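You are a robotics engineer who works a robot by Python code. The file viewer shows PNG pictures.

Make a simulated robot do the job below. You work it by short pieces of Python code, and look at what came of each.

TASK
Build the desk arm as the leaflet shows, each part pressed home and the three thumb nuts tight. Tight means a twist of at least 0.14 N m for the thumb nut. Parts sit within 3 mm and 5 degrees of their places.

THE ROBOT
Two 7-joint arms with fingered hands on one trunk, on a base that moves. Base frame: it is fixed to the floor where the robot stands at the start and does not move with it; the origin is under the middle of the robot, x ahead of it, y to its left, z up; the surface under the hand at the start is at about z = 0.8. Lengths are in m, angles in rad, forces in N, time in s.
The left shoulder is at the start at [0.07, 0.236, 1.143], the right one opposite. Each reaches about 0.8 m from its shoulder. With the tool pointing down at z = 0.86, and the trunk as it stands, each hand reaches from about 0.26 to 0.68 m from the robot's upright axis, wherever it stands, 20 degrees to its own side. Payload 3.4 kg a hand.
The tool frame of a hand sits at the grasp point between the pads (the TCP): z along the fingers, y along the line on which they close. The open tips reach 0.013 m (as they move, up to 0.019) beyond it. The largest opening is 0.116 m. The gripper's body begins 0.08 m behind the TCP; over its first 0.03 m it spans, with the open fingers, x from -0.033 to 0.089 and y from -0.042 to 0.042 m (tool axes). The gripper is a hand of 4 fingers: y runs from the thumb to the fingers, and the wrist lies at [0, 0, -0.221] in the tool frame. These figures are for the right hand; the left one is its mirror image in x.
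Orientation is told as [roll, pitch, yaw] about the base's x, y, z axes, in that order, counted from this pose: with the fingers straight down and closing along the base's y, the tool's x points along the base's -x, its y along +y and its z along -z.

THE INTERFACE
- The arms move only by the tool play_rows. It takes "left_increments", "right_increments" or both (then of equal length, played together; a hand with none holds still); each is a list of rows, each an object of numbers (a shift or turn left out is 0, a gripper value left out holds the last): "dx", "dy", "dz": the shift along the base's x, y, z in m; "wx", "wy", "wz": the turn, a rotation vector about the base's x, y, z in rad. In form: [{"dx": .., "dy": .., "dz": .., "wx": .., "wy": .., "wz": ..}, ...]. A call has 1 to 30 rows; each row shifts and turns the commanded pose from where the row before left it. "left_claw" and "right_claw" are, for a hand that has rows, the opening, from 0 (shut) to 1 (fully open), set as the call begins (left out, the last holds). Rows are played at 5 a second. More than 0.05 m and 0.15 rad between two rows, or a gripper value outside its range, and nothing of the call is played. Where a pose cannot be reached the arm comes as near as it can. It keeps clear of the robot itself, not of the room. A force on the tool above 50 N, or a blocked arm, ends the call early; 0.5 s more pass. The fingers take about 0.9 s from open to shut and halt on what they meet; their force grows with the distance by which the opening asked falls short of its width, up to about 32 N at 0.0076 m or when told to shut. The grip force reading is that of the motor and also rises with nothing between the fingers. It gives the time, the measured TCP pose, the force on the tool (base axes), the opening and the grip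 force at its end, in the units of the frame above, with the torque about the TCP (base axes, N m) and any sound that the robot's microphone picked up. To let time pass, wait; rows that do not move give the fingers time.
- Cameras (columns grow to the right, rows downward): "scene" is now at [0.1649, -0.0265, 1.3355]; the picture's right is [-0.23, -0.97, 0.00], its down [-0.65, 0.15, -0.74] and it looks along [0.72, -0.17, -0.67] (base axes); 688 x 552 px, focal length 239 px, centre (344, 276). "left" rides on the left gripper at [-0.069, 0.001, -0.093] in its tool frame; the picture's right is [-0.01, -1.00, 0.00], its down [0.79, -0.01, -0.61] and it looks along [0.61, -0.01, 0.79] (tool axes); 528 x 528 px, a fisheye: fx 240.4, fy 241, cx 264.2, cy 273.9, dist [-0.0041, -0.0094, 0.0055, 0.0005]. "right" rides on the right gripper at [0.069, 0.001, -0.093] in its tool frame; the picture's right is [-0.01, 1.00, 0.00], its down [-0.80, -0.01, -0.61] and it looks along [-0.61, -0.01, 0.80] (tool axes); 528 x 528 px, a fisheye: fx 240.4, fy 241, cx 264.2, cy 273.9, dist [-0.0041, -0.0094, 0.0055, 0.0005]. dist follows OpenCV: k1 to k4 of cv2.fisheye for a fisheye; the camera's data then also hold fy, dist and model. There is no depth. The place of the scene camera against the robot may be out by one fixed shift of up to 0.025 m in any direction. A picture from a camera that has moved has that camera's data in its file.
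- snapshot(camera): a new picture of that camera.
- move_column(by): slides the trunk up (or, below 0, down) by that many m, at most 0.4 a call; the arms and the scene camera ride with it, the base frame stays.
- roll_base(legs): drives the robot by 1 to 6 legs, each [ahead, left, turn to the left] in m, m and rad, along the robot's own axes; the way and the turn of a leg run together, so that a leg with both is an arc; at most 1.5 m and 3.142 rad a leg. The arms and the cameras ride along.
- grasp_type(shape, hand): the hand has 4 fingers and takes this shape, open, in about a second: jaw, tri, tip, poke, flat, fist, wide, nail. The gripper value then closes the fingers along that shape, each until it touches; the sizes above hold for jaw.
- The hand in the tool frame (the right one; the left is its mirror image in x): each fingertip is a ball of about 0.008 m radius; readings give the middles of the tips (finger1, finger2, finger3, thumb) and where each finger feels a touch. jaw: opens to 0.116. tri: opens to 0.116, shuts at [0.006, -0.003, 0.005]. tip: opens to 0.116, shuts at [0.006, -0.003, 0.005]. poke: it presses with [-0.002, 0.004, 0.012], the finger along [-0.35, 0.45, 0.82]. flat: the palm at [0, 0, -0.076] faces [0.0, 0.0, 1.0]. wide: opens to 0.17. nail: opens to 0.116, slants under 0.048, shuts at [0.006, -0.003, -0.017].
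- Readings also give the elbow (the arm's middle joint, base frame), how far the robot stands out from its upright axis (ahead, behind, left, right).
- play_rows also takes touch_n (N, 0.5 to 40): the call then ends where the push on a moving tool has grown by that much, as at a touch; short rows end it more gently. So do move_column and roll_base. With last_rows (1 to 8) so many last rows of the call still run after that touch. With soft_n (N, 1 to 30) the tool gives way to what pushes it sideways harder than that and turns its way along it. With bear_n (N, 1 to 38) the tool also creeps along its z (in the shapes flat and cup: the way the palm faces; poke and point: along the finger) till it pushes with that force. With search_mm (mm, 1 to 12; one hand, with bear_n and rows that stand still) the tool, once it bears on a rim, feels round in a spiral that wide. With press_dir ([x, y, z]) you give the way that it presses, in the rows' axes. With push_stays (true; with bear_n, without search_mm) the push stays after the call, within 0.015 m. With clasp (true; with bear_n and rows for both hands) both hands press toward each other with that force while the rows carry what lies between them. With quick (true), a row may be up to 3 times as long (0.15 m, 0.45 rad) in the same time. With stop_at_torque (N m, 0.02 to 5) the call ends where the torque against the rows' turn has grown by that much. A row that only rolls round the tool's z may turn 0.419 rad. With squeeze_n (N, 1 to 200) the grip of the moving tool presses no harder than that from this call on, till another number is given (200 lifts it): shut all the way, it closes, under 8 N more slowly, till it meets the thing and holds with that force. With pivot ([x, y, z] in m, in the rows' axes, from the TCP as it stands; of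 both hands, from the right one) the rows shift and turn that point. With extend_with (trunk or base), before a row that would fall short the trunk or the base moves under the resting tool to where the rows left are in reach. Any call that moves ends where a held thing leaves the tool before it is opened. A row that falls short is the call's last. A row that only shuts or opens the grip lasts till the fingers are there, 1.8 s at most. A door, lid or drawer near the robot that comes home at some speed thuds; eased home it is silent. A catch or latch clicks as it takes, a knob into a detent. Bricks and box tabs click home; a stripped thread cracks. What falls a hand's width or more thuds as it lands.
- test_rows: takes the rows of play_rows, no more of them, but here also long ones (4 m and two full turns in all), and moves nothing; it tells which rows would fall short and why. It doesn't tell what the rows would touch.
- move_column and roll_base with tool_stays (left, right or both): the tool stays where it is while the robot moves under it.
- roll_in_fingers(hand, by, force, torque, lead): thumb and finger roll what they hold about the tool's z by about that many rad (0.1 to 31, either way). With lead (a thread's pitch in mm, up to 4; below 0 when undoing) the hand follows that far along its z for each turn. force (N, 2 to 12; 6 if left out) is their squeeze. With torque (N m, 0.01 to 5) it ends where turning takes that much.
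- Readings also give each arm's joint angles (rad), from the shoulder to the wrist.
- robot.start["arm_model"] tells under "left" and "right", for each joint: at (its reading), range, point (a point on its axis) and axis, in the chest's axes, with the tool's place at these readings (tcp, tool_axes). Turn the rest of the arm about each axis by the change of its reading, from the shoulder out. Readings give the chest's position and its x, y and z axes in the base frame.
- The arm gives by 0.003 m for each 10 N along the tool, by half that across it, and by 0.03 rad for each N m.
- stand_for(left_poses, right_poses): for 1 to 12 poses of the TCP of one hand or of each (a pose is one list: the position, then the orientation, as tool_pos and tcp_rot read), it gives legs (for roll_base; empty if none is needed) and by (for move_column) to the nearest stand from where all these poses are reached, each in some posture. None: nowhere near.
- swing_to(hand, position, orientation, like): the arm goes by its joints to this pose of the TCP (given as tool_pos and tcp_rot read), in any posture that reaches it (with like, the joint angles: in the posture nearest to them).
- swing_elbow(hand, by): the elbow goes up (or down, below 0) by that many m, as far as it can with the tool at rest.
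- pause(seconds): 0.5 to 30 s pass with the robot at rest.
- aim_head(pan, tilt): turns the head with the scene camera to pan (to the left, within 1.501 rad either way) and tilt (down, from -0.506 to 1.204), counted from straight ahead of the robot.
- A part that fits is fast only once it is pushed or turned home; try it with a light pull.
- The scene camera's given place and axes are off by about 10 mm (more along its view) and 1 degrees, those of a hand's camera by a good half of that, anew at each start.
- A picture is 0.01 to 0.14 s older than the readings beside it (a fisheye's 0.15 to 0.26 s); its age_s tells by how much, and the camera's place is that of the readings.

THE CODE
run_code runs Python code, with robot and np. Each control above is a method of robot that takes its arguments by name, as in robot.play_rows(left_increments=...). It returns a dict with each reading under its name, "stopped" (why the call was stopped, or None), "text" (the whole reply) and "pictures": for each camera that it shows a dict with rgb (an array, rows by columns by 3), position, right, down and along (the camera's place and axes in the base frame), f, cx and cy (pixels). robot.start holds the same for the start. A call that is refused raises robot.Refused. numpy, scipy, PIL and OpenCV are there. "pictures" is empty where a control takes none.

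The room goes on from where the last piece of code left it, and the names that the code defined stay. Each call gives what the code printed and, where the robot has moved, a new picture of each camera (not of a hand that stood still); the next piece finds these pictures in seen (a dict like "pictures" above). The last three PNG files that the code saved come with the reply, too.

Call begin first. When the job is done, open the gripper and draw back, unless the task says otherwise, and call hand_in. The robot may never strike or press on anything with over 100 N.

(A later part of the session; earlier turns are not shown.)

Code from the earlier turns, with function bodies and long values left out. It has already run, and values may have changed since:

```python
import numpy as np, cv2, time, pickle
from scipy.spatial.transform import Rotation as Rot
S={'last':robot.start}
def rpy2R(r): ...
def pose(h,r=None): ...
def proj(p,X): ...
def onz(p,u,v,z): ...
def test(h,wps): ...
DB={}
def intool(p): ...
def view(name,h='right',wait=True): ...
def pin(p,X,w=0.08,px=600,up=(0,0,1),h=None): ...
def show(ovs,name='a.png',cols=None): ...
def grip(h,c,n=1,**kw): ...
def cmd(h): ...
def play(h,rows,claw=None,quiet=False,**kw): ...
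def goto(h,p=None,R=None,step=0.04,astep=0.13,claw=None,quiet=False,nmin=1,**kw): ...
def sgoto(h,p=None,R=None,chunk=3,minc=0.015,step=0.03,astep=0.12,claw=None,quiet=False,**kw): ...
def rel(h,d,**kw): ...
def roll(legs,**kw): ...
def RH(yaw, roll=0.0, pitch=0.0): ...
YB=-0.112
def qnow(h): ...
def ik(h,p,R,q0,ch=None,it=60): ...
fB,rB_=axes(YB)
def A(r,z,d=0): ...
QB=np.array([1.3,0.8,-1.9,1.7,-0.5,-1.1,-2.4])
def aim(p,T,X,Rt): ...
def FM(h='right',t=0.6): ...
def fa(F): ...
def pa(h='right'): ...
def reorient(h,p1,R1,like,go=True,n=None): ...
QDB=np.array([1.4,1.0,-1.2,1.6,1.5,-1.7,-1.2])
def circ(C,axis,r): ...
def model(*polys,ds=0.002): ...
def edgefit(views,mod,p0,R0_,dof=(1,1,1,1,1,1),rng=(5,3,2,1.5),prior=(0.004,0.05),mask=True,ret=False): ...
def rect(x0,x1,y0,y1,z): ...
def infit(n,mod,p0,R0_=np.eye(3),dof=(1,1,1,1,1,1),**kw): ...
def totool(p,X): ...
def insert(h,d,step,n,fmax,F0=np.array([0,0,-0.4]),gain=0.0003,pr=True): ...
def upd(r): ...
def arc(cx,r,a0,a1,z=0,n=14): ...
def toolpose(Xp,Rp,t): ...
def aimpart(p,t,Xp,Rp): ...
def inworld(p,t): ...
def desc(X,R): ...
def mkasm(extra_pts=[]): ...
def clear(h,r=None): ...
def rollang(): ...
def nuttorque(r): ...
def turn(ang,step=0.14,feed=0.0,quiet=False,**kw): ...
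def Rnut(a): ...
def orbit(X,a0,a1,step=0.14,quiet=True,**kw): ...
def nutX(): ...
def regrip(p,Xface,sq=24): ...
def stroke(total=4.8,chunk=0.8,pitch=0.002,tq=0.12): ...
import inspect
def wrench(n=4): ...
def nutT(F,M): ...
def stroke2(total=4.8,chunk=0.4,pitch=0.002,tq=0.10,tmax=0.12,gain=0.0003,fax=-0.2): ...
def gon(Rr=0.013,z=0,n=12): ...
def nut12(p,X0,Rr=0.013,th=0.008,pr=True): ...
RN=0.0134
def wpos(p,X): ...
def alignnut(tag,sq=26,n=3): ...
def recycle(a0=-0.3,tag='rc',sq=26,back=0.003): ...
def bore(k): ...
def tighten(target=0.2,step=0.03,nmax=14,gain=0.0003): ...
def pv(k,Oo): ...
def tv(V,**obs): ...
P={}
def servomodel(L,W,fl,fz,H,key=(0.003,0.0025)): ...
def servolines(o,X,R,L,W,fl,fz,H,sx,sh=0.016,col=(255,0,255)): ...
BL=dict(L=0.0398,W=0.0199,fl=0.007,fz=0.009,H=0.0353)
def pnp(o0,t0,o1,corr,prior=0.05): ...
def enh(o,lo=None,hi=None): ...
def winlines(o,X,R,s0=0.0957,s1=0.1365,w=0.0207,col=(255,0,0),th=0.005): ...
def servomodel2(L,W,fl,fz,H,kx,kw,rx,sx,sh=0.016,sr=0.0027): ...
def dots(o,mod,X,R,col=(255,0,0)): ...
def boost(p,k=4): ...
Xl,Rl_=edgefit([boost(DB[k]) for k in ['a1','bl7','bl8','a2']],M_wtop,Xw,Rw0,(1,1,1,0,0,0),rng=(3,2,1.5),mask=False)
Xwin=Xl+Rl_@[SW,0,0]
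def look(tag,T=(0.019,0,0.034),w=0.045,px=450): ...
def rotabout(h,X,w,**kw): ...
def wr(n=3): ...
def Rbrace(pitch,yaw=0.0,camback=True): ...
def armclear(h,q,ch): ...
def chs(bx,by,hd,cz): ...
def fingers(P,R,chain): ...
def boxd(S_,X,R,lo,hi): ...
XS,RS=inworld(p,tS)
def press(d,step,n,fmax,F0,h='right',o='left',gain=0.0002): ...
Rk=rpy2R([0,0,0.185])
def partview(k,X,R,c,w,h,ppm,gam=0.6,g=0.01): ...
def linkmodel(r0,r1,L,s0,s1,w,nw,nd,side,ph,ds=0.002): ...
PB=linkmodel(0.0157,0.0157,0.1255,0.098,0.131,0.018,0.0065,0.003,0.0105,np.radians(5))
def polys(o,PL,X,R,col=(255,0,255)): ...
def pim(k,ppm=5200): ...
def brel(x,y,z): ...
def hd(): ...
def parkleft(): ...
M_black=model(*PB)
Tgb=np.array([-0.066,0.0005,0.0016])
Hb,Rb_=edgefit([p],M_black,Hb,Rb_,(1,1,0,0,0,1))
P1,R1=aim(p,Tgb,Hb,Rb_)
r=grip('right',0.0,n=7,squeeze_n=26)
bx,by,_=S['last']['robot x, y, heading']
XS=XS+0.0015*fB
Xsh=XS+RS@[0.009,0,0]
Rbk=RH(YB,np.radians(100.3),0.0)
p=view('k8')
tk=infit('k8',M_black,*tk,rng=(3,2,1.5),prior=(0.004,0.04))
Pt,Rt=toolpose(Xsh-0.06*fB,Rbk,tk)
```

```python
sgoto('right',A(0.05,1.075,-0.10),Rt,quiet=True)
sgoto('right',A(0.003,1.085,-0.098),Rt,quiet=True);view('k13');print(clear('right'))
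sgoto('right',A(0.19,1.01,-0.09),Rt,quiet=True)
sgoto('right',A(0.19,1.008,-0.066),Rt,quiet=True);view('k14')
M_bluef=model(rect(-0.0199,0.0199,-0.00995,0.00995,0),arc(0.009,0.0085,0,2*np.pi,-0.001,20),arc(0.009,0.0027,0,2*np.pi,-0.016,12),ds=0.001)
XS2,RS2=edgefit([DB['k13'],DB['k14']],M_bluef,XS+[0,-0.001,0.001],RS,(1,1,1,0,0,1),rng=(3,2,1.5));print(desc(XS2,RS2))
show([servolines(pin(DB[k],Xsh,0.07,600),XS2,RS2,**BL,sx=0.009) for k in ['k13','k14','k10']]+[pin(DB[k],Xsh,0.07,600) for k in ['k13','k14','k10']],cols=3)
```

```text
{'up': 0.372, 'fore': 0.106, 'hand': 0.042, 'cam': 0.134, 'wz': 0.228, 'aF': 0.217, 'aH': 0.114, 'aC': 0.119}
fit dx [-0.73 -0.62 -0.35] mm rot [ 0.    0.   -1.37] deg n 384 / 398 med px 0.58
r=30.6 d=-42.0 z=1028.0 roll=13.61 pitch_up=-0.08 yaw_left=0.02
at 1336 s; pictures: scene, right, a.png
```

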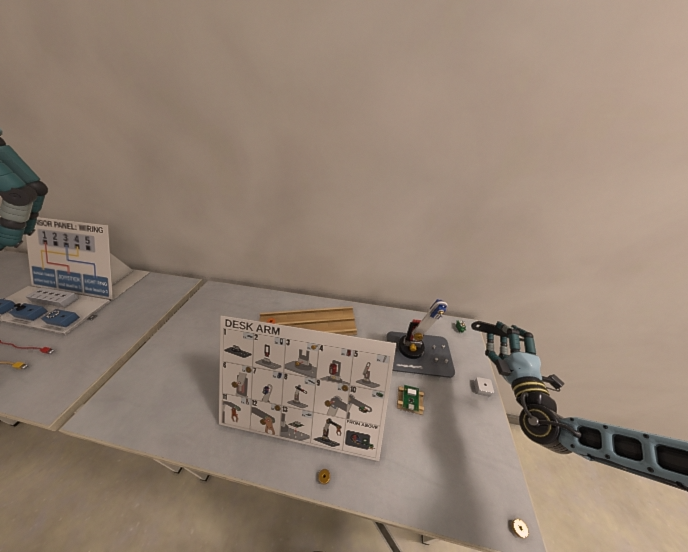

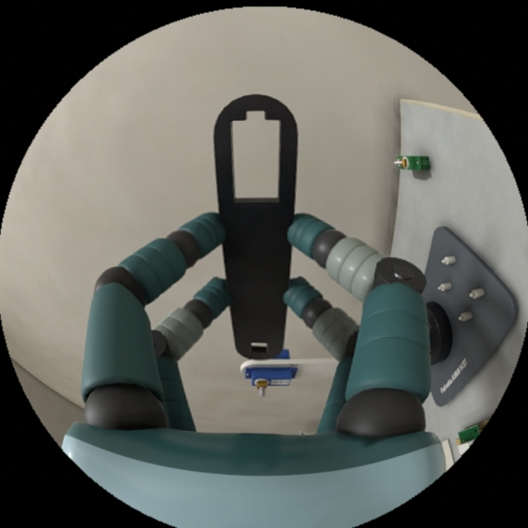

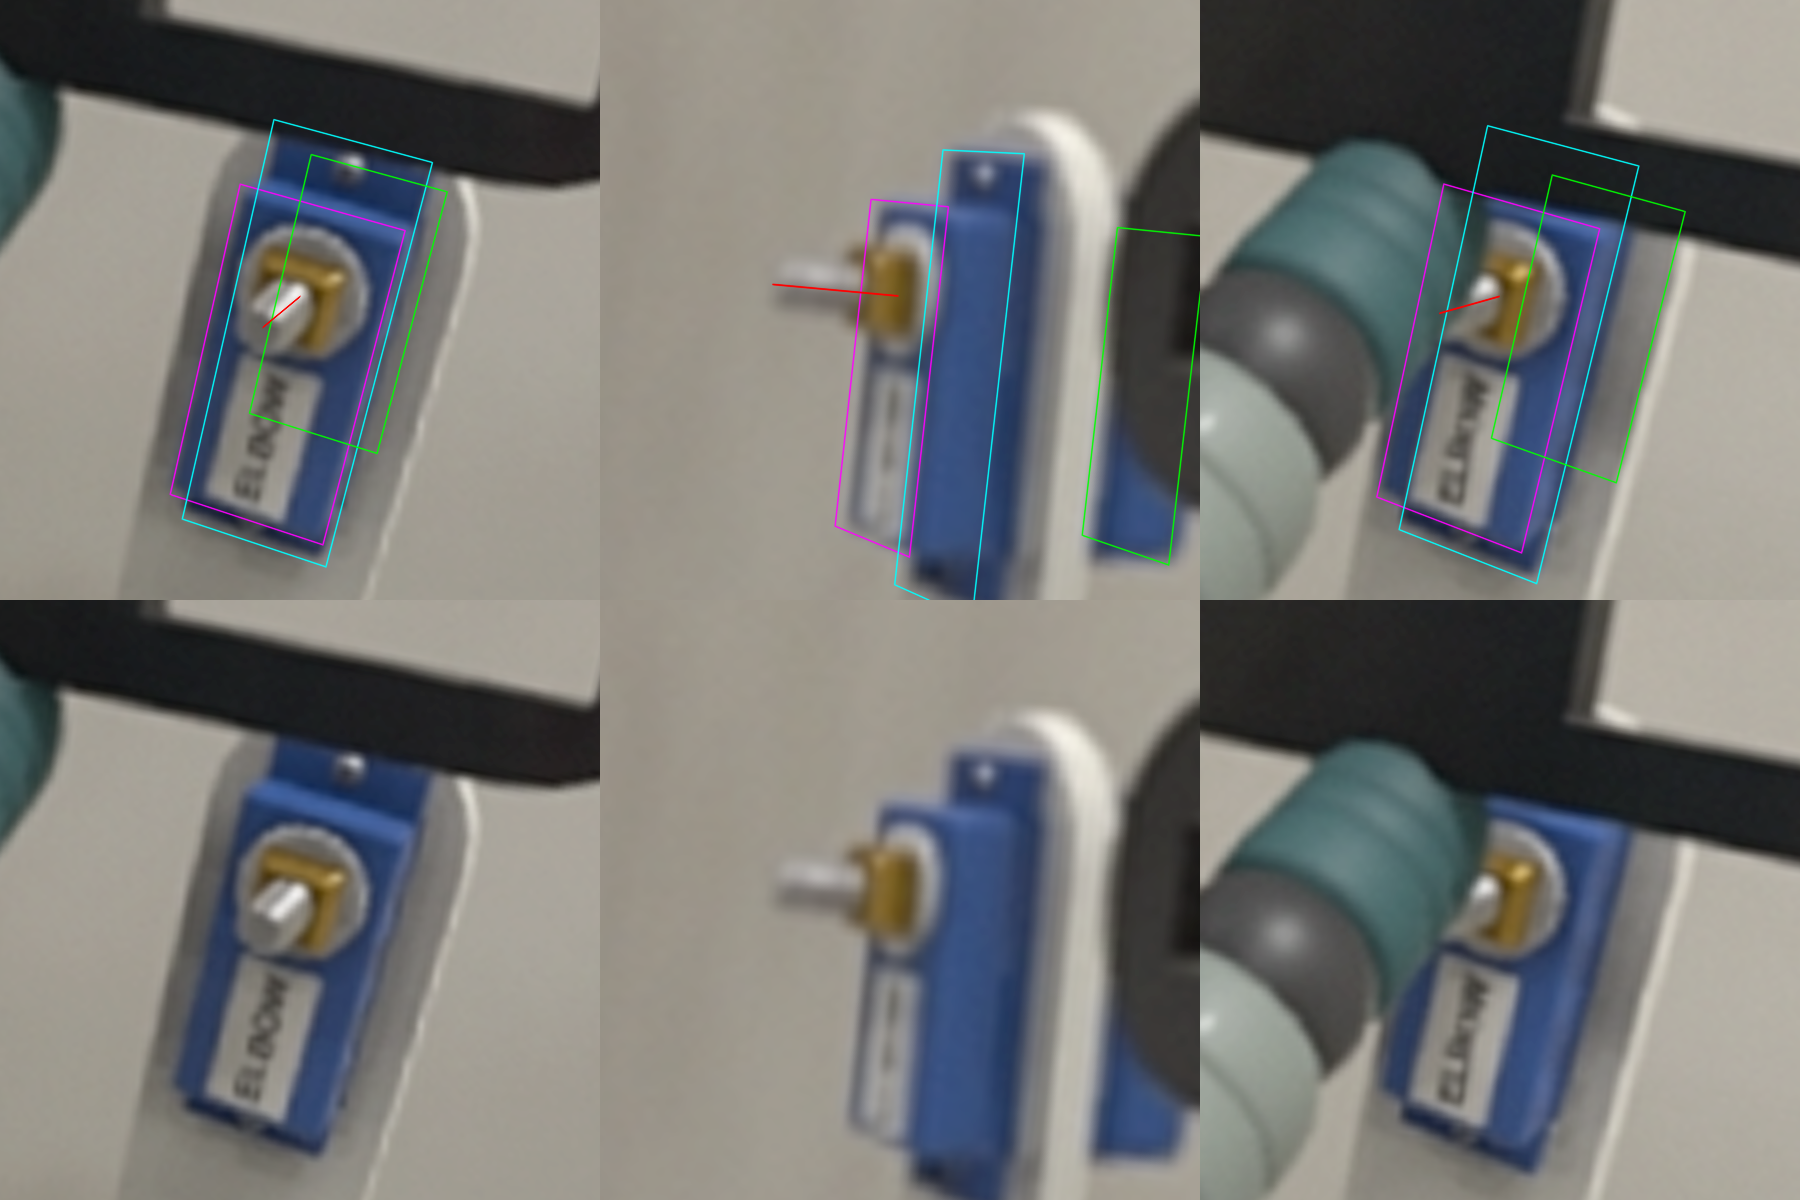

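```python
V={k:pin(DB[k],Xsh,0.07,600) for k in ['k13','k14']}
for n,a,b in [('stud',(268,326),(182,280)),('screw',(350,166),(385,174)),('collar',(302,290),(305,290))]:
    X,e=tv(V,k13=a,k14=b);P[n]=X;print(n,desc(X,RS)[:30],e)
Xcol=P['collar'];Xst=P['stud']
Xax=0.5*(Xcol+Xst);Xax=Xax+fB*((Xcol-Xax)@fB)   # shaft axis at the collar's face
p=DB['k14'];tk=infit('k14',M_black,*tk,rng=(3,2,1.5),prior=(0.004,0.04))
Rbk=RH(YB,np.radians(100.3),0.005)
Pt,Rt=toolpose(Xax-0.045*fB,Rbk,tk)
sgoto('right',A(0.17,1.012,-0.09),Rt,quiet=True)
sgoto('right',Pt,Rt,quiet=True)
p=view('k15');tk=infit('k15',M_black,*tk,rng=(3,2,1.5),prior=(0.004,0.04))
P1,R1=aimpart(p,tk,Xax-0.024*fB,Rbk)
goto('right',P1,R1,step=0.004,touch_n=1.5)
p=view('k16');Xh,Rh=inworld(p,tk);print(desc(Xh,Rh),desc(Xax,Rbk))
o=pin(p,Xax-0.015*fB,0.07,700);o.line([Xax,Xax-0.015*fB],(255,0,0));servolines(o,Xax+RS@[-0.009,0,0.001],RS,**BL,sx=0.009);polys(o,PB,Xh,Rh,(255,255,0))
show([o,pin(p,Xax-0.015*fB,0.07,700)])
```

```text
stud r=33.2 d=-57.1 z=1036.9 roll=1 [0.0003, 0.0003]
screw r=36.8 d=-32.5 z=1051.2 roll=1 [0.0002, 0.0002]
collar r=32.9 d=-41.1 z=1037.3 roll=1 [0.0001, 0.0001]
fit dx [ 0.18 -0.3   0.22] mm rot [0.01 0.09 0.36] deg n 215 / 252 med px 0.17
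  in tool [-65.2   0.6   1.2] [-0.1  -0.33  0.1 ]
fit dx [-0.22  0.43 -0.1 ] mm rot [ 0.1  -0.11 -0.34] deg n 216 / 252 med px 0.14
  in tool [-65.4   1.    1.1] [ 0.   -0.44 -0.24]
t=1340.9 right p=[0.6101, -0.1333, 1.0249] rpy=[-1.568, -0.179, 1.525] F=[-0.3, -0.2, -0.7] M=[0.0, 0.02, 0.02] w=0.0273 g=25.7 stop=None right_touch: [[0.019, 0.0149, 0.0044], [-0.0193, 0.0159, 0.004], [-0.0199, -0.0152, 0.0038], [0.0191, -0.0147, 0.0036]] | right zturn: [3.84, -2.618]
r=34.0 d=-64.2 z=1036.5 roll=100.06 pitch_up=0.14 yaw_left=-0.09 r=33.0 d=-41.1 z=1037.1 roll=100.30 pitch_up=0.05 yaw_left=-0.28
at 1341 s; pictures: scene, right, a.png
```

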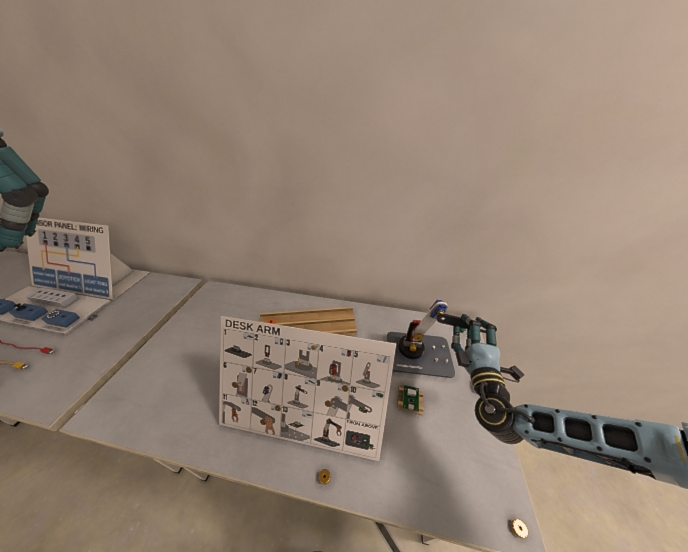

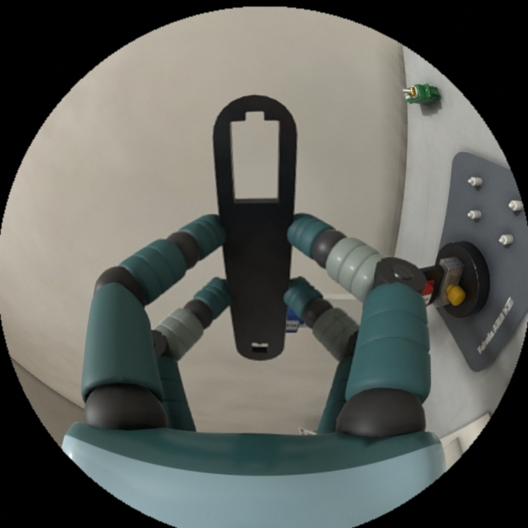

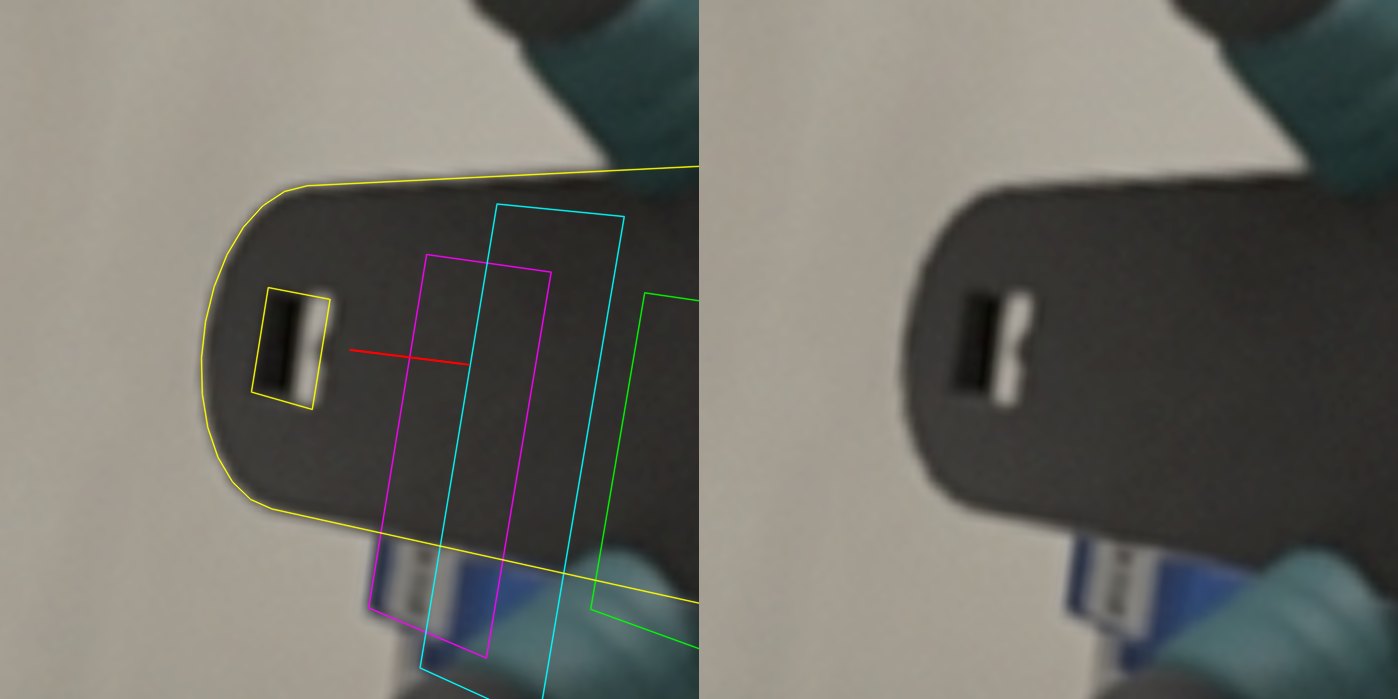

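```python
F0=FM(t=1.0);print(F0)
r=insert('right',fB,0.002,6,1.0,F0=F0)
p=view('k17');tk=infit('k17',M_black,*tk,rng=(2,1.5),prior=(0.004,0.04));Xh,Rh=inworld(p,tk);print(desc(Xh,Rh),desc(Xax,Rbk))
def studlines(o,X,ax,z0,z1,r=0.0027,col=(255,0,0)):
    o.line(circ(X-ax*z0,ax,r),col);o.line(circ(X-ax*z1,ax,r),col);return o
o=pin(p,Xh,0.05,700);studlines(o,Xh+fB*((Xax-Xh)@fB),fB,(Xax-Xh)@fB,0.016);polys(o,PB,Xh,Rh,(255,255,0))
o2=pin(p,Xh,0.05,700);servolines(o2,Xax+RS@[-0.009,0,0.001],RS,**BL,sx=0.009)
show([o,pin(p,Xh,0.05,700)])
```

```text
[-0.06  0.   -0.31]
0 [ 0.0985 -0.0643  1.0256] [0.1 0.2 0. ] [0.0, 0.02, 0.01]  
1 [ 0.0993 -0.0615  1.0257] [ 0.1 -0.2  0.1] [0.0, 0.0, -0.01]  
2 [ 0.0986 -0.06    1.0243] [-0.1 -0.2  0.1] [0.0, 0.0, -0.03]  
3 [ 0.099  -0.0578  1.0258] [-0.1  0.2  0.1] [0.02, 0.01, -0.01]  
4 [ 0.0979 -0.0557  1.0246] [-0.1  0.  -0.4] [0.0, 0.0, -0.01]  
5 [ 0.098  -0.0535  1.0232] [ 0.1  0.2 -0.2] [0.01, 0.0, -0.01]  
fit dx [-0.03 -0.03 -0.08] mm rot [-0.19 -0.02  0.01] deg n 215 / 252 med px 0.14
  in tool [-65.5   1.    1. ] [-0.19 -0.46 -0.23]
r=34.6 d=-52.7 z=1035.1 roll=100.06 pitch_up=0.13 yaw_left=-0.27 r=33.0 d=-41.1 z=1037.1 roll=100.30 pitch_up=0.05 yaw_left=-0.28
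at 1348 s; pictures: scene, right, a.png
```

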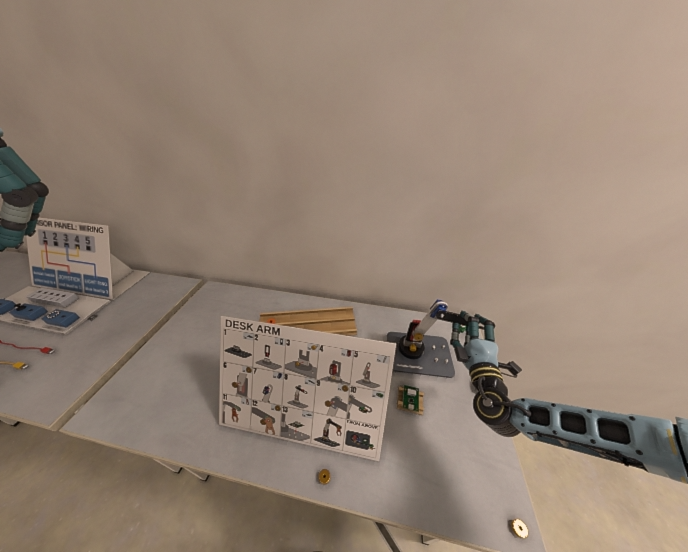

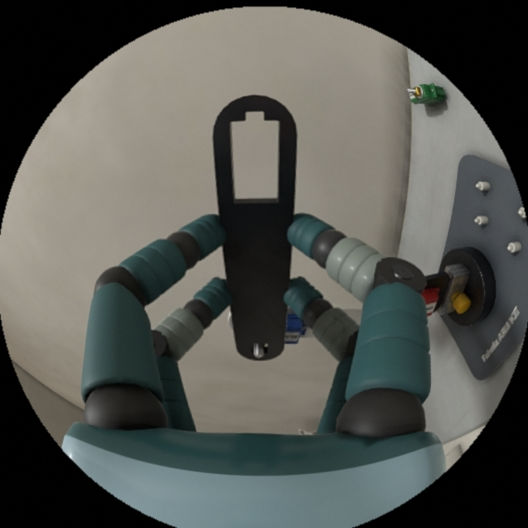

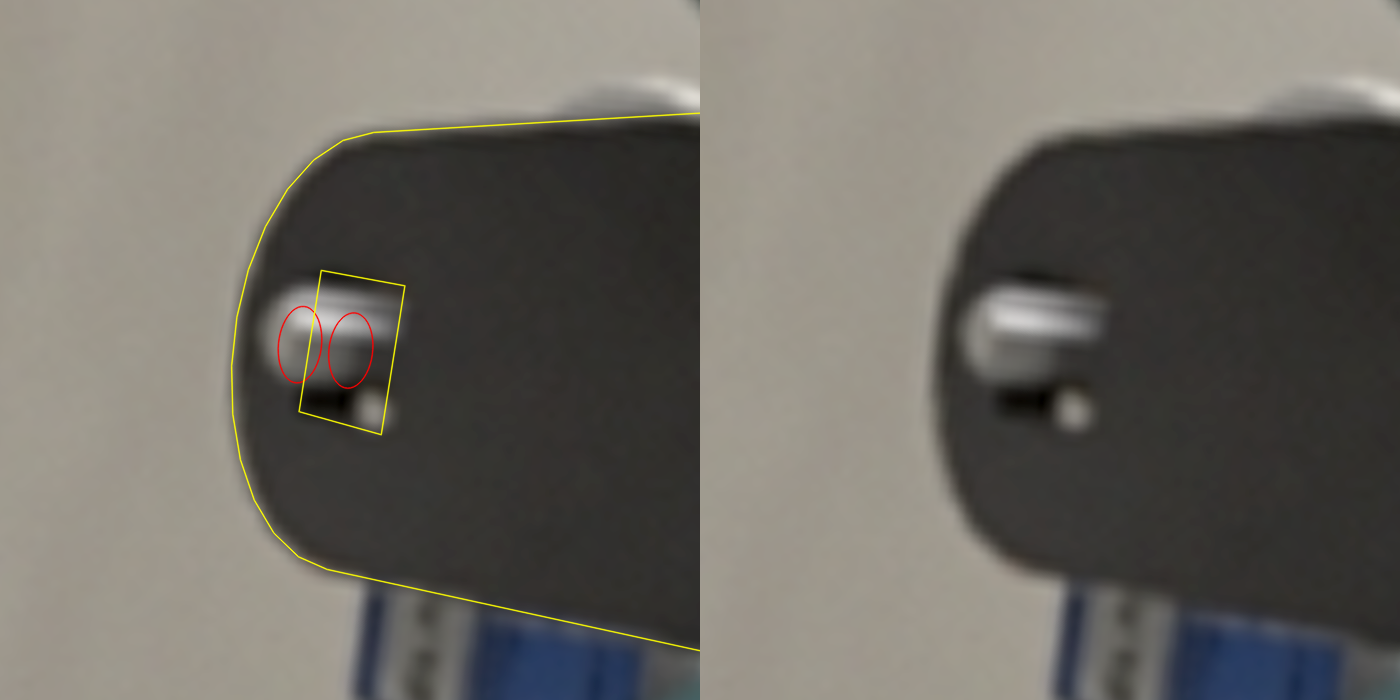

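```python
rel('right',-0.0012*rB_+[0,0,0.0011],quiet=True)
def holelook(tag,t,w=0.05,px=450):
    p=view(tag);return pin(intool(p),t[0],w,px,up=(0,-1,0))
ims=[holelook('k18',tk)]
for k in range(3):
    r=insert('right',fB,0.0012,4,2.5,F0=F0);ims.append(holelook('k19',tk))
    if -(np.array(r['right_mean force'])-F0)@fB>2.5: break
show(ims)
```

```text
0 [ 0.0962 -0.0537  1.0267] [-0.   0.1  0.2] [-0.01, -0.01, 0.03]  
1 [ 0.0969 -0.0509  1.0259] [-0.3  0.6  0.2] [-0.01, -0.01, 0.03]  
2 [ 0.0982 -0.0513  1.0273] [ 0.1 -0.1  0. ] [-0.03, -0.03, 0.04]  
3 [ 0.0962 -0.0501  1.0263] [ 0.1 -0.4  0.1] [0.0, -0.01, -0.01]  
0 [ 0.0977 -0.0482  1.0265] [-0.4  0.1  0.3] [0.01, 0.0, 0.0]  
1 [ 0.0968 -0.0476  1.0261] [-0.5 -0.4  0.4] [-0.01, 0.0, -0.01]  
2 [ 0.096  -0.0456  1.0265] [-0.2  0.3  0.6] [0.03, 0.01, 0.04]  
3 [ 0.0957 -0.0453  1.0258] [0.1 0.2 0.4] [-0.01, 0.02, 0.0]  
0 [ 0.095  -0.0436  1.0266] [ 0.2 -0.4  0.8] [0.06, -0.06, 0.0]  
1 [ 0.0962 -0.0437  1.0269] [-0.   0.1  0.8] [0.04, -0.01, 0.01]  
2 [ 0.0968 -0.0422  1.0252] [ 0.1 -0.2  1.6] [0.07, 0.02, 0.03]  
3 [ 0.0954 -0.041   1.0268] [ 0.2 -0.2  1.1] [0.06, -0.02, 0.02]
at 1362 s; pictures: scene, right, a.png
```

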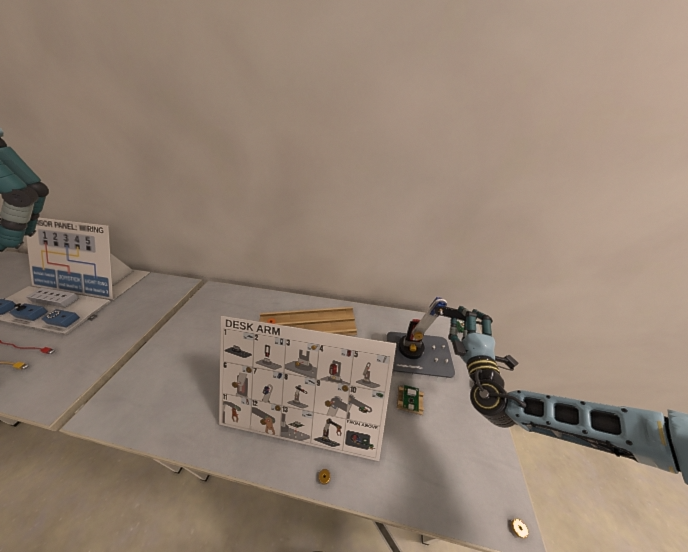

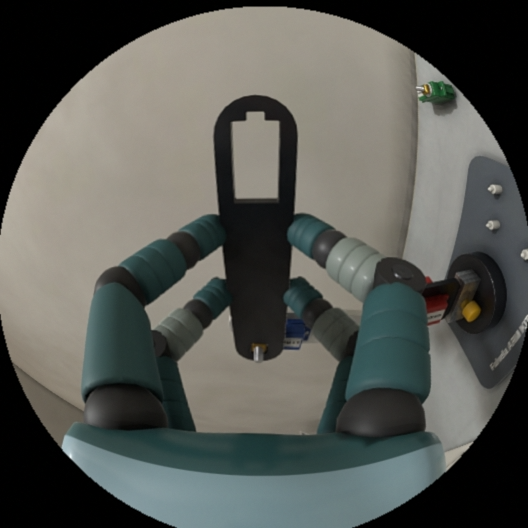

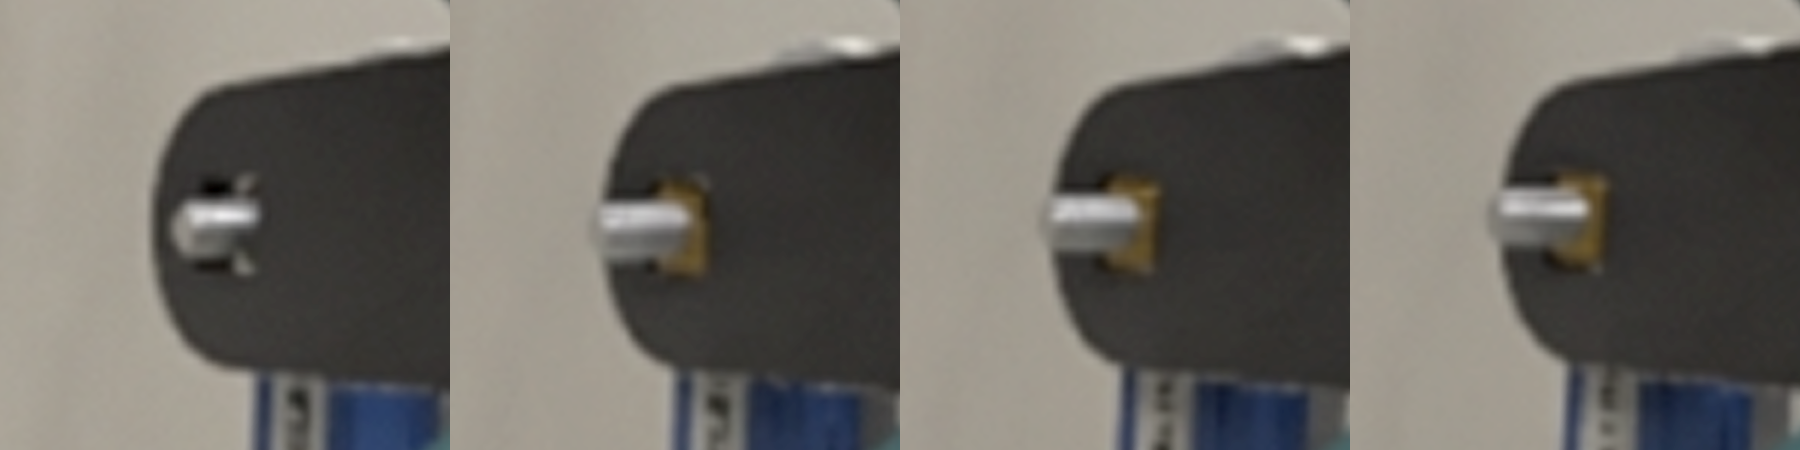

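```python
def press2(d,step,n,fmax,F0,T=None,h='right',gain=0.0003,rg=0.0,dead=0.4):
    """like insert, but stops at a sound; with T (tool point) and rg it also yields to the bending moment about T"""
    d=np.asarray(d,float);lat=np.zeros(3);w=np.zeros(3)
    for i in range(n):
        p_,R_=cmd(h);kw={}
        if T is not None: kw['pivot']=[float(x) for x in R_@T]
        r=play(h,[dict(zip(['dx','dy','dz','wx','wy','wz'],map(float,np.r_[d*step+lat,w])))]+[{}]*3,quiet=True,**kw)
        F=np.array(r.get(h+'_mean force',r[h+'_wrist_force']))-F0;M=np.array(r[h+'_moment'])
        if T is not None: M=M-np.cross(R_@T,F);w=np.clip(rg*np.sign(M)*np.maximum(np.abs(M)-0.035,0),-0.008,0.008)
        Fl=F-(F@d)*d;lat=np.clip(gain*np.sign(Fl)*np.maximum(np.abs(Fl)-dead,0),-0.0006,0.0006)
        print(i,pa(h),fa(F),'M',np.round([M@rB_,M@fB,M[2]],2),r['stopped'] or '')
        if 'heard' in r['text'] or -F@d>fmax or r['stopped']: break
    return r
p_,R_=cmd('right');rotabout('right',p_+R_@tk[0],-rB_*0.02,quiet=True)
r=press2(fB,0.0008,14,5.3,F0,T=tk[0],rg=0.05)
show([holelook('k20',tk,0.06,600)]);infit('k20',M_black,*tk,rng=(3,2,1.5),prior=(0.004,0.04))
```

```text
0 [ 0.0974 -0.0376  1.0274] [0.4 0.  0.9] M [-0.    0.01  0.01] 
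1 [ 0.0975 -0.0372  1.0275] [-0.1 -0.4  0.5] M [-0.04 -0.02 -0.01] 
2 [ 0.0968 -0.0374  1.027 ] [-0.2 -0.4  1.5] M [-0.   -0.01 -0.02] 
3 [ 0.0967 -0.0375  1.027 ] [ 0.2 -0.9  1.4] M [-0.   -0.02 -0.02] 
4 [ 0.0968 -0.0357  1.0274] [-0.1 -0.7  0.8] M [ 0.01 -0.02  0.02] 
5 [ 0.0975 -0.0351  1.0279] [ 0.1 -1.5  0.2] M [-0.03 -0.    0.01] 
6 [ 0.0978 -0.0346  1.0275] [-0.2 -1.5  0.7] M [-0.01 -0.01 -0.  ] 
7 [ 0.0968 -0.0336  1.0282] [ 0.2 -2.7  0.4] M [ 0.01 -0.01 -0.04] 
8 [ 0.097  -0.0334  1.0278] [-0.5 -2.7  0.5] M [ 0.03  0.   -0.04] 
>>> t 1372.5 heard: snap
9 [ 0.0968 -0.0331  1.0281] [-0.1 -3.6  0.5] M [-0.09 -0.02 -0.1 ] 
fit dx [ 0.27 -0.87 -1.29] mm rot [-1.19 -0.8   0.56] deg n 210 / 252 med px 0.15
  in tool [-65.2   0.1  -0.2] [-1.38 -1.25  0.33]
at 1373 s; pictures: scene, right, a.png
```

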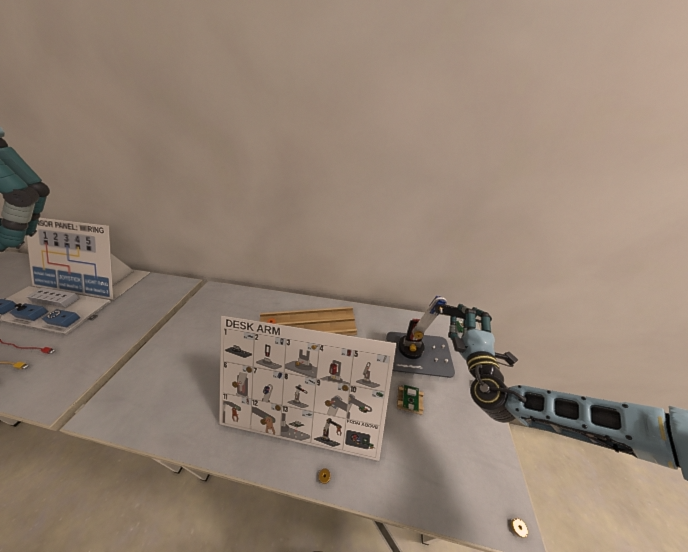

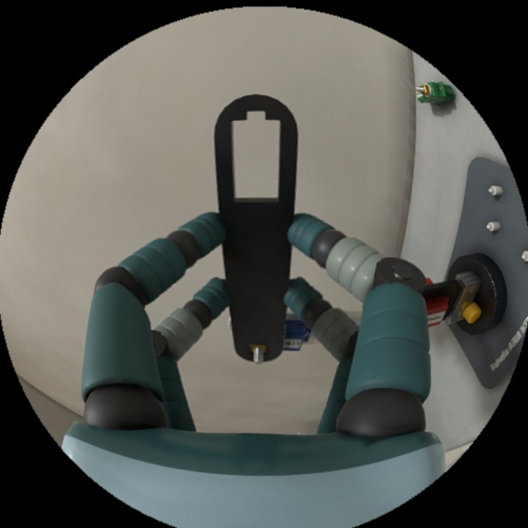

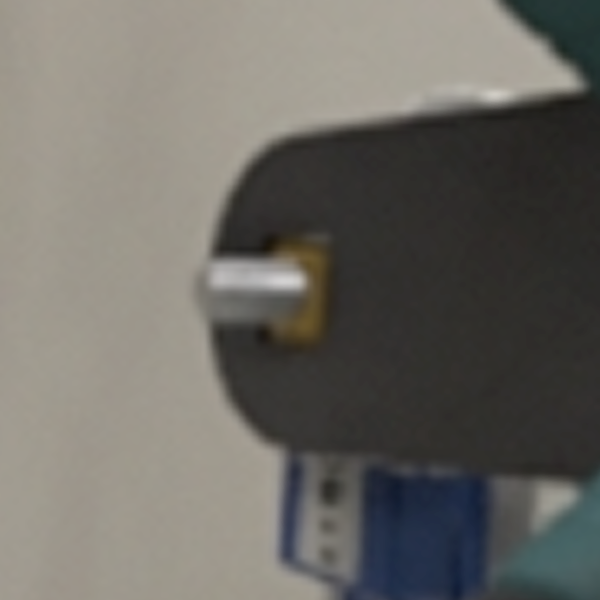

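```python
r=press2(-fB,0.0015,5,0.8,F0,T=tk[0],rg=0.05)
r=grip('right',0.5,n=4)
rel('right',-0.03*fB,step=0.005,quiet=True)
view('k21')
sgoto('right',A(0.10,1.03,-0.11),RH(YB,np.radians(100.3)),quiet=True);view('k22')
sgoto('right',A(0.07,1.0,-0.11),RH(YB,np.radians(10)),quiet=True,claw=0.9);view('k23')
Xk,Rk_=edgefit([DB[k] for k in ['k21','k22','k23']],M_black,Xax-0.006*fB,RH(YB,np.radians(100.3),-0.02),rng=(5,3,2,1.5));print(desc(Xk,Rk_))
show([polys(pin(DB[k],Xk+Rk_@[0.05,0,0],0.2,800),PB,Xk,Rk_) for k in ['k22','k23']])
```

```text
0 [ 0.0969 -0.034   1.0279] [ 0.4 -3.7  1.5] M [-0.09 -0.11 -0.19] 
1 [ 0.0961 -0.0362  1.0289] [-0.1 -2.2 -0.1] M [-0.08 -0.02 -0.05] 
2 [ 0.0961 -0.0364  1.0283] [-0.1 -0.9 -1.1] M [-0.02  0.01 -0.01] 
3 [ 0.097  -0.0386  1.0274] [-0.2  0.3 -0.8] M [0.04 0.04 0.05] 
4 [ 0.0963 -0.0383  1.0276] [-0.1  0.3 -1.2] M [0.05 0.04 0.06] 
t=1379.3 right p=[0.6373, -0.1324, 1.0279] rpy=[-1.54, -0.178, 1.51] F=[0.5, -0.4, -0.6] M=[0.03, 0.02, -0.02] w=0.0566 g=0.0 stop=None left_mean force: [0.23, 0.11, -0.14] | right_mean force: [0.27, 0.12, -0.18] | right zturn: [6.283, -2.618]
fit dx [ 2.03 -0.25 -0.99] mm rot [-2.58 -1.7   0.91] deg n 739 / 756 med px 0.42
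r=35.1 d=-48.1 z=1037.0 roll=101.21 pitch_up=-1.90 yaw_left=-1.47
at 1389 s; pictures: scene, right, a.png
```

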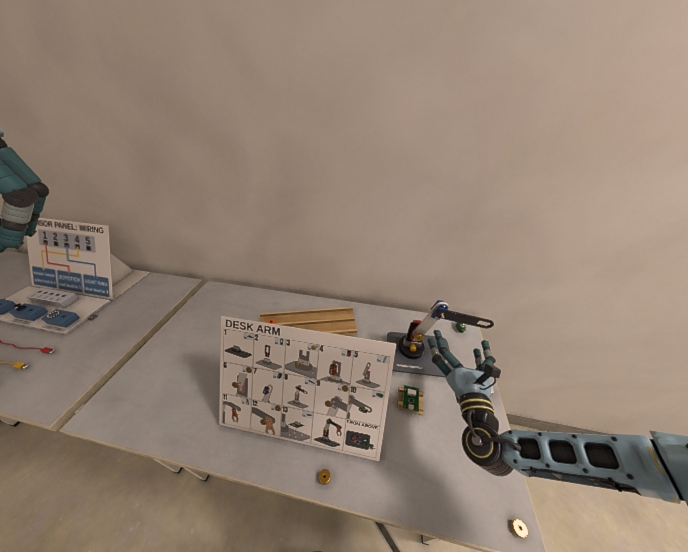

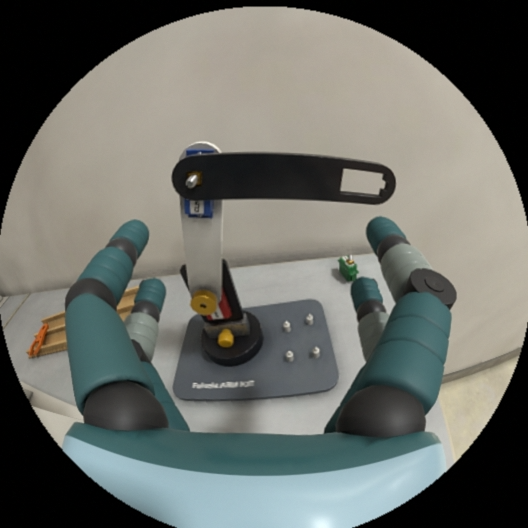

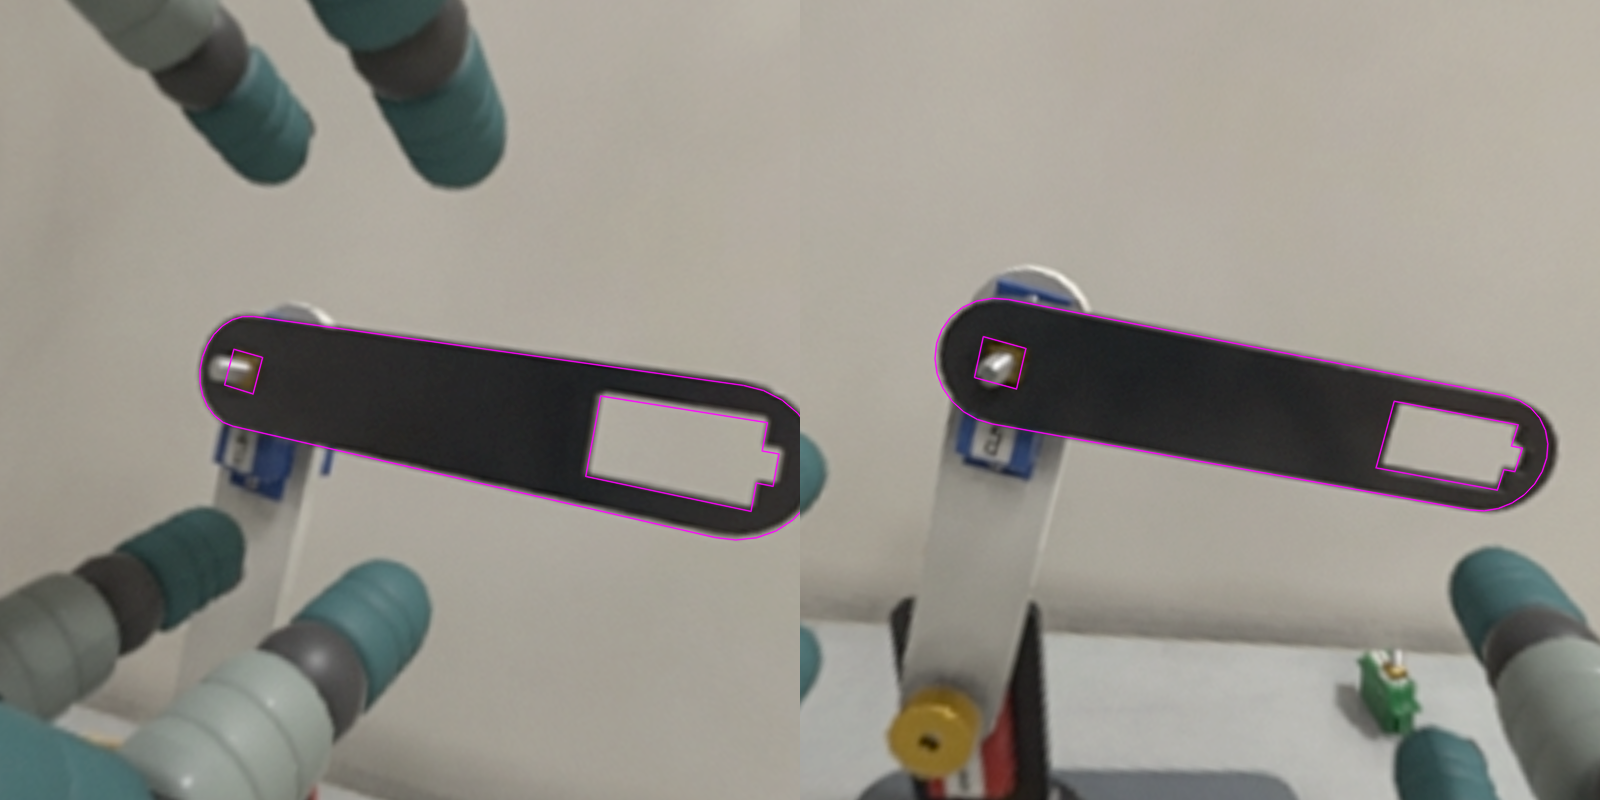

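```python
def asm2(extra=[]):
    return mkasm([Xwin+Rl_@[s,0,z] for s in (-0.02,0,0.02) for z in (-0.025,0,0.024)]+[Xk+Rk_@[s,y,0] for s in np.arange(-0.015,0.142,0.015) for y in (-0.015,0.015)]+list(extra))
ASM=asm2()
sgoto('right',[0.50,-0.20,1.04],RH(YB,0.2,0.2),quiet=True,claw=0.5)
upd(robot.grasp_type(shape='tip',hand='right'))
Rn2=rpy2R([0,0,0.2])
reorient('right',[0.38,-0.25,1.02],Rn2,QDB)
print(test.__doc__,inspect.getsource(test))
q,e=ik('right',np.array([0.259,-0.196,0.816]),Rn2,qnow('right'));print(np.round(q,2),e)
sgoto('right',[0.265,-0.196,0.90],Rn2,claw=0.32)
p=view('nb0')
X0=onz(p,*proj(p,[0.24,-0.20,0.814]),0.814);show([pin(p,X0,0.12,600,up=Rn2[:,0])])
```

```text
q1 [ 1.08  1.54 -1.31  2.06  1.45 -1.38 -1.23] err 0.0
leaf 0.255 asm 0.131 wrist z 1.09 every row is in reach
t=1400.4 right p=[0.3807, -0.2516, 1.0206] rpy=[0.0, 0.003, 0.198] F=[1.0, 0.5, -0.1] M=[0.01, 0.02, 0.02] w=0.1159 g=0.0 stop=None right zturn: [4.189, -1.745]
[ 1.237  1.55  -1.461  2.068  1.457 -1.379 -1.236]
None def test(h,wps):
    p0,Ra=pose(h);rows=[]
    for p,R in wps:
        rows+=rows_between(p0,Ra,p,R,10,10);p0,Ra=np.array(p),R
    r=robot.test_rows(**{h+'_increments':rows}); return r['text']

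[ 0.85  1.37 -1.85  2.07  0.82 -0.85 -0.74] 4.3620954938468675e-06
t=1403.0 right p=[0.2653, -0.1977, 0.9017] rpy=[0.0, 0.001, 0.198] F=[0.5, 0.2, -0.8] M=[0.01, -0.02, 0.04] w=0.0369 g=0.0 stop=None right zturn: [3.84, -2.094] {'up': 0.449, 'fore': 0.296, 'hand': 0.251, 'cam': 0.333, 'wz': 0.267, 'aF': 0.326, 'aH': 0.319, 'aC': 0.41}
at 1403 s; pictures: scene, right, a.png
```

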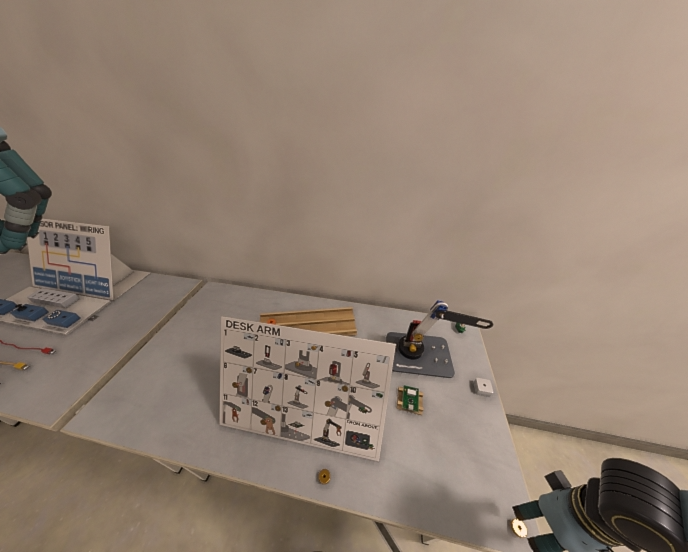

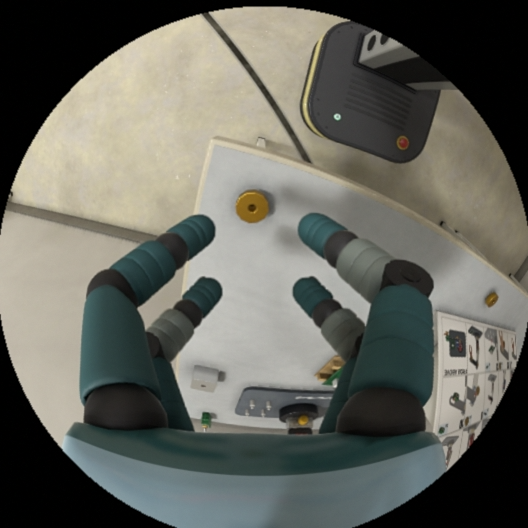

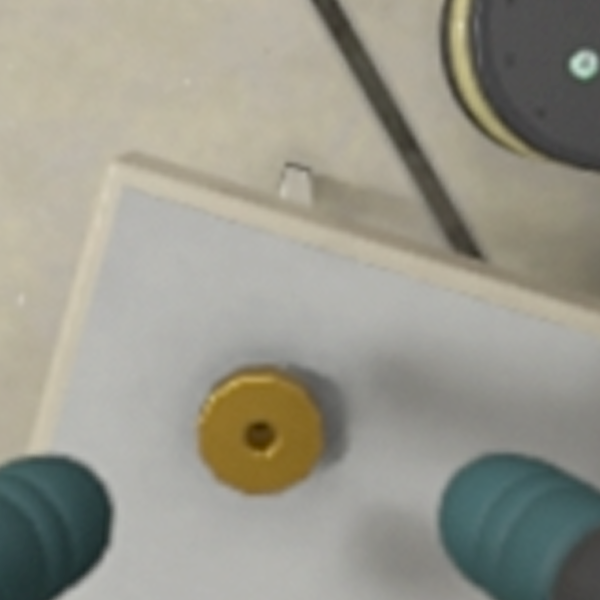

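```python
def picknut2(X0,R,tag,zt=0.8158):
    P0=np.array([X0[0],X0[1],0.838])-R@np.array([0.019,0.0004,0])
    sgoto('right',P0,R,quiet=True,claw=0.32,minc=0.005,step=0.015); p=view(tag+'a')
    t,Rt_=nut12(p,totool(p,X0),RN);ph=np.degrees(Rot.from_matrix(Rt_).as_rotvec()[2])%30
    o_,d_=p['position'],p['fp']+p['fR']@t-p['position'];X=o_+d_*(0.814-o_[2])/d_[2];print('nut',X,'by size z',(p['fp']+p['fR']@t)[2])
    R=R@Rot.from_euler('z',np.radians(ph-15)).as_matrix();T=np.array([0.019,0.0004,zt-0.814])
    P1,R1=aim(p,T,X,R)
    goto('right',P1+[0,0,0.005],R1,step=0.006,quiet=True,touch_n=3)
    p=view(tag+'b');t,Rt_=nut12(p,T+[0,0,0.005],RN);o_,d_=p['position'],p['fp']+p['fR']@t-p['position'];X=o_+d_*(0.814-o_[2])/d_[2]
    P1,R1=aim(p,T,X,R)
    goto('right',P1,R1,step=0.002,touch_n=2.5)
    r=grip('right',0.0,n=7,squeeze_n=24); print(r['right_fingertips'])
    rel('right',[0,0,0.024],step=0.008,quiet=True); p=view(tag+'c')
    t,Rt_=nut12(p,T,RN)
    o=pin(intool(p),T,0.06,600,up=(1,0,0));o.line(t+np.array(gon(RN))@Rt_.T);o.line(t+np.array(gon(RN,0.008))@Rt_.T,(0,255,255))
    show([pin(intool(DB[tag+'b']),T,0.06,600,up=(1,0,0)),o,pin(intool(p),T,0.06,600,up=(1,0,0))]); return t
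X0=onz(p,252,207,0.814);print(X0)
t2=picknut2(X0,Rn2,'nb')
```

```text
[ 0.2695 -0.2022  0.814 ]
nut12 [17.57  2.59 24.11] phase 12.5 6] deg n 80 / 80 med px 0.06
nut [ 0.2697 -0.2028  0.814 ] by size z 0.8132344245520772
nut12 [18.28 -0.5   7.56] phase 13.7 6] deg n 80 / 80 med px 0.06
t=1408.6 right p=[0.2899, -0.1976, 0.816] rpy=[-0.001, -0.001, 0.245] F=[0.6, -0.4, 1.1] M=[-0.02, -0.01, -0.01] w=0.0369 g=0.0 stop=None right zturn: [3.84, -2.269]
t=1411.0 right p=[0.2897, -0.1978, 0.8158] rpy=[-0.001, -0.001, 0.245] F=[0.0, -0.3, 0.9] M=[0.0, -0.01, -0.01] w=0.0137 g=23.8 stop=None left_mean force: [0.36, 0.09, -0.04] | right_mean force: [0.08, -0.12, 0.26] | right_touch: [[0.0183, 0.0124, 0.0038], -, -, [0.0189, -0.0125, 0.0034]] | right zturn: [3.84, -2.269]
[[0.019, 0.0182, 0.0038], [-0.0191, 0.006, 0.0049], [-0.019, -0.0032, 0.0049], [0.0184, -0.0163, 0.0032]]
nut12 [18.78  1.15  0.78] phase 16.4 1] deg n 57 / 80 med px 0.09
at 1413 s; pictures: scene, right, a.png
```

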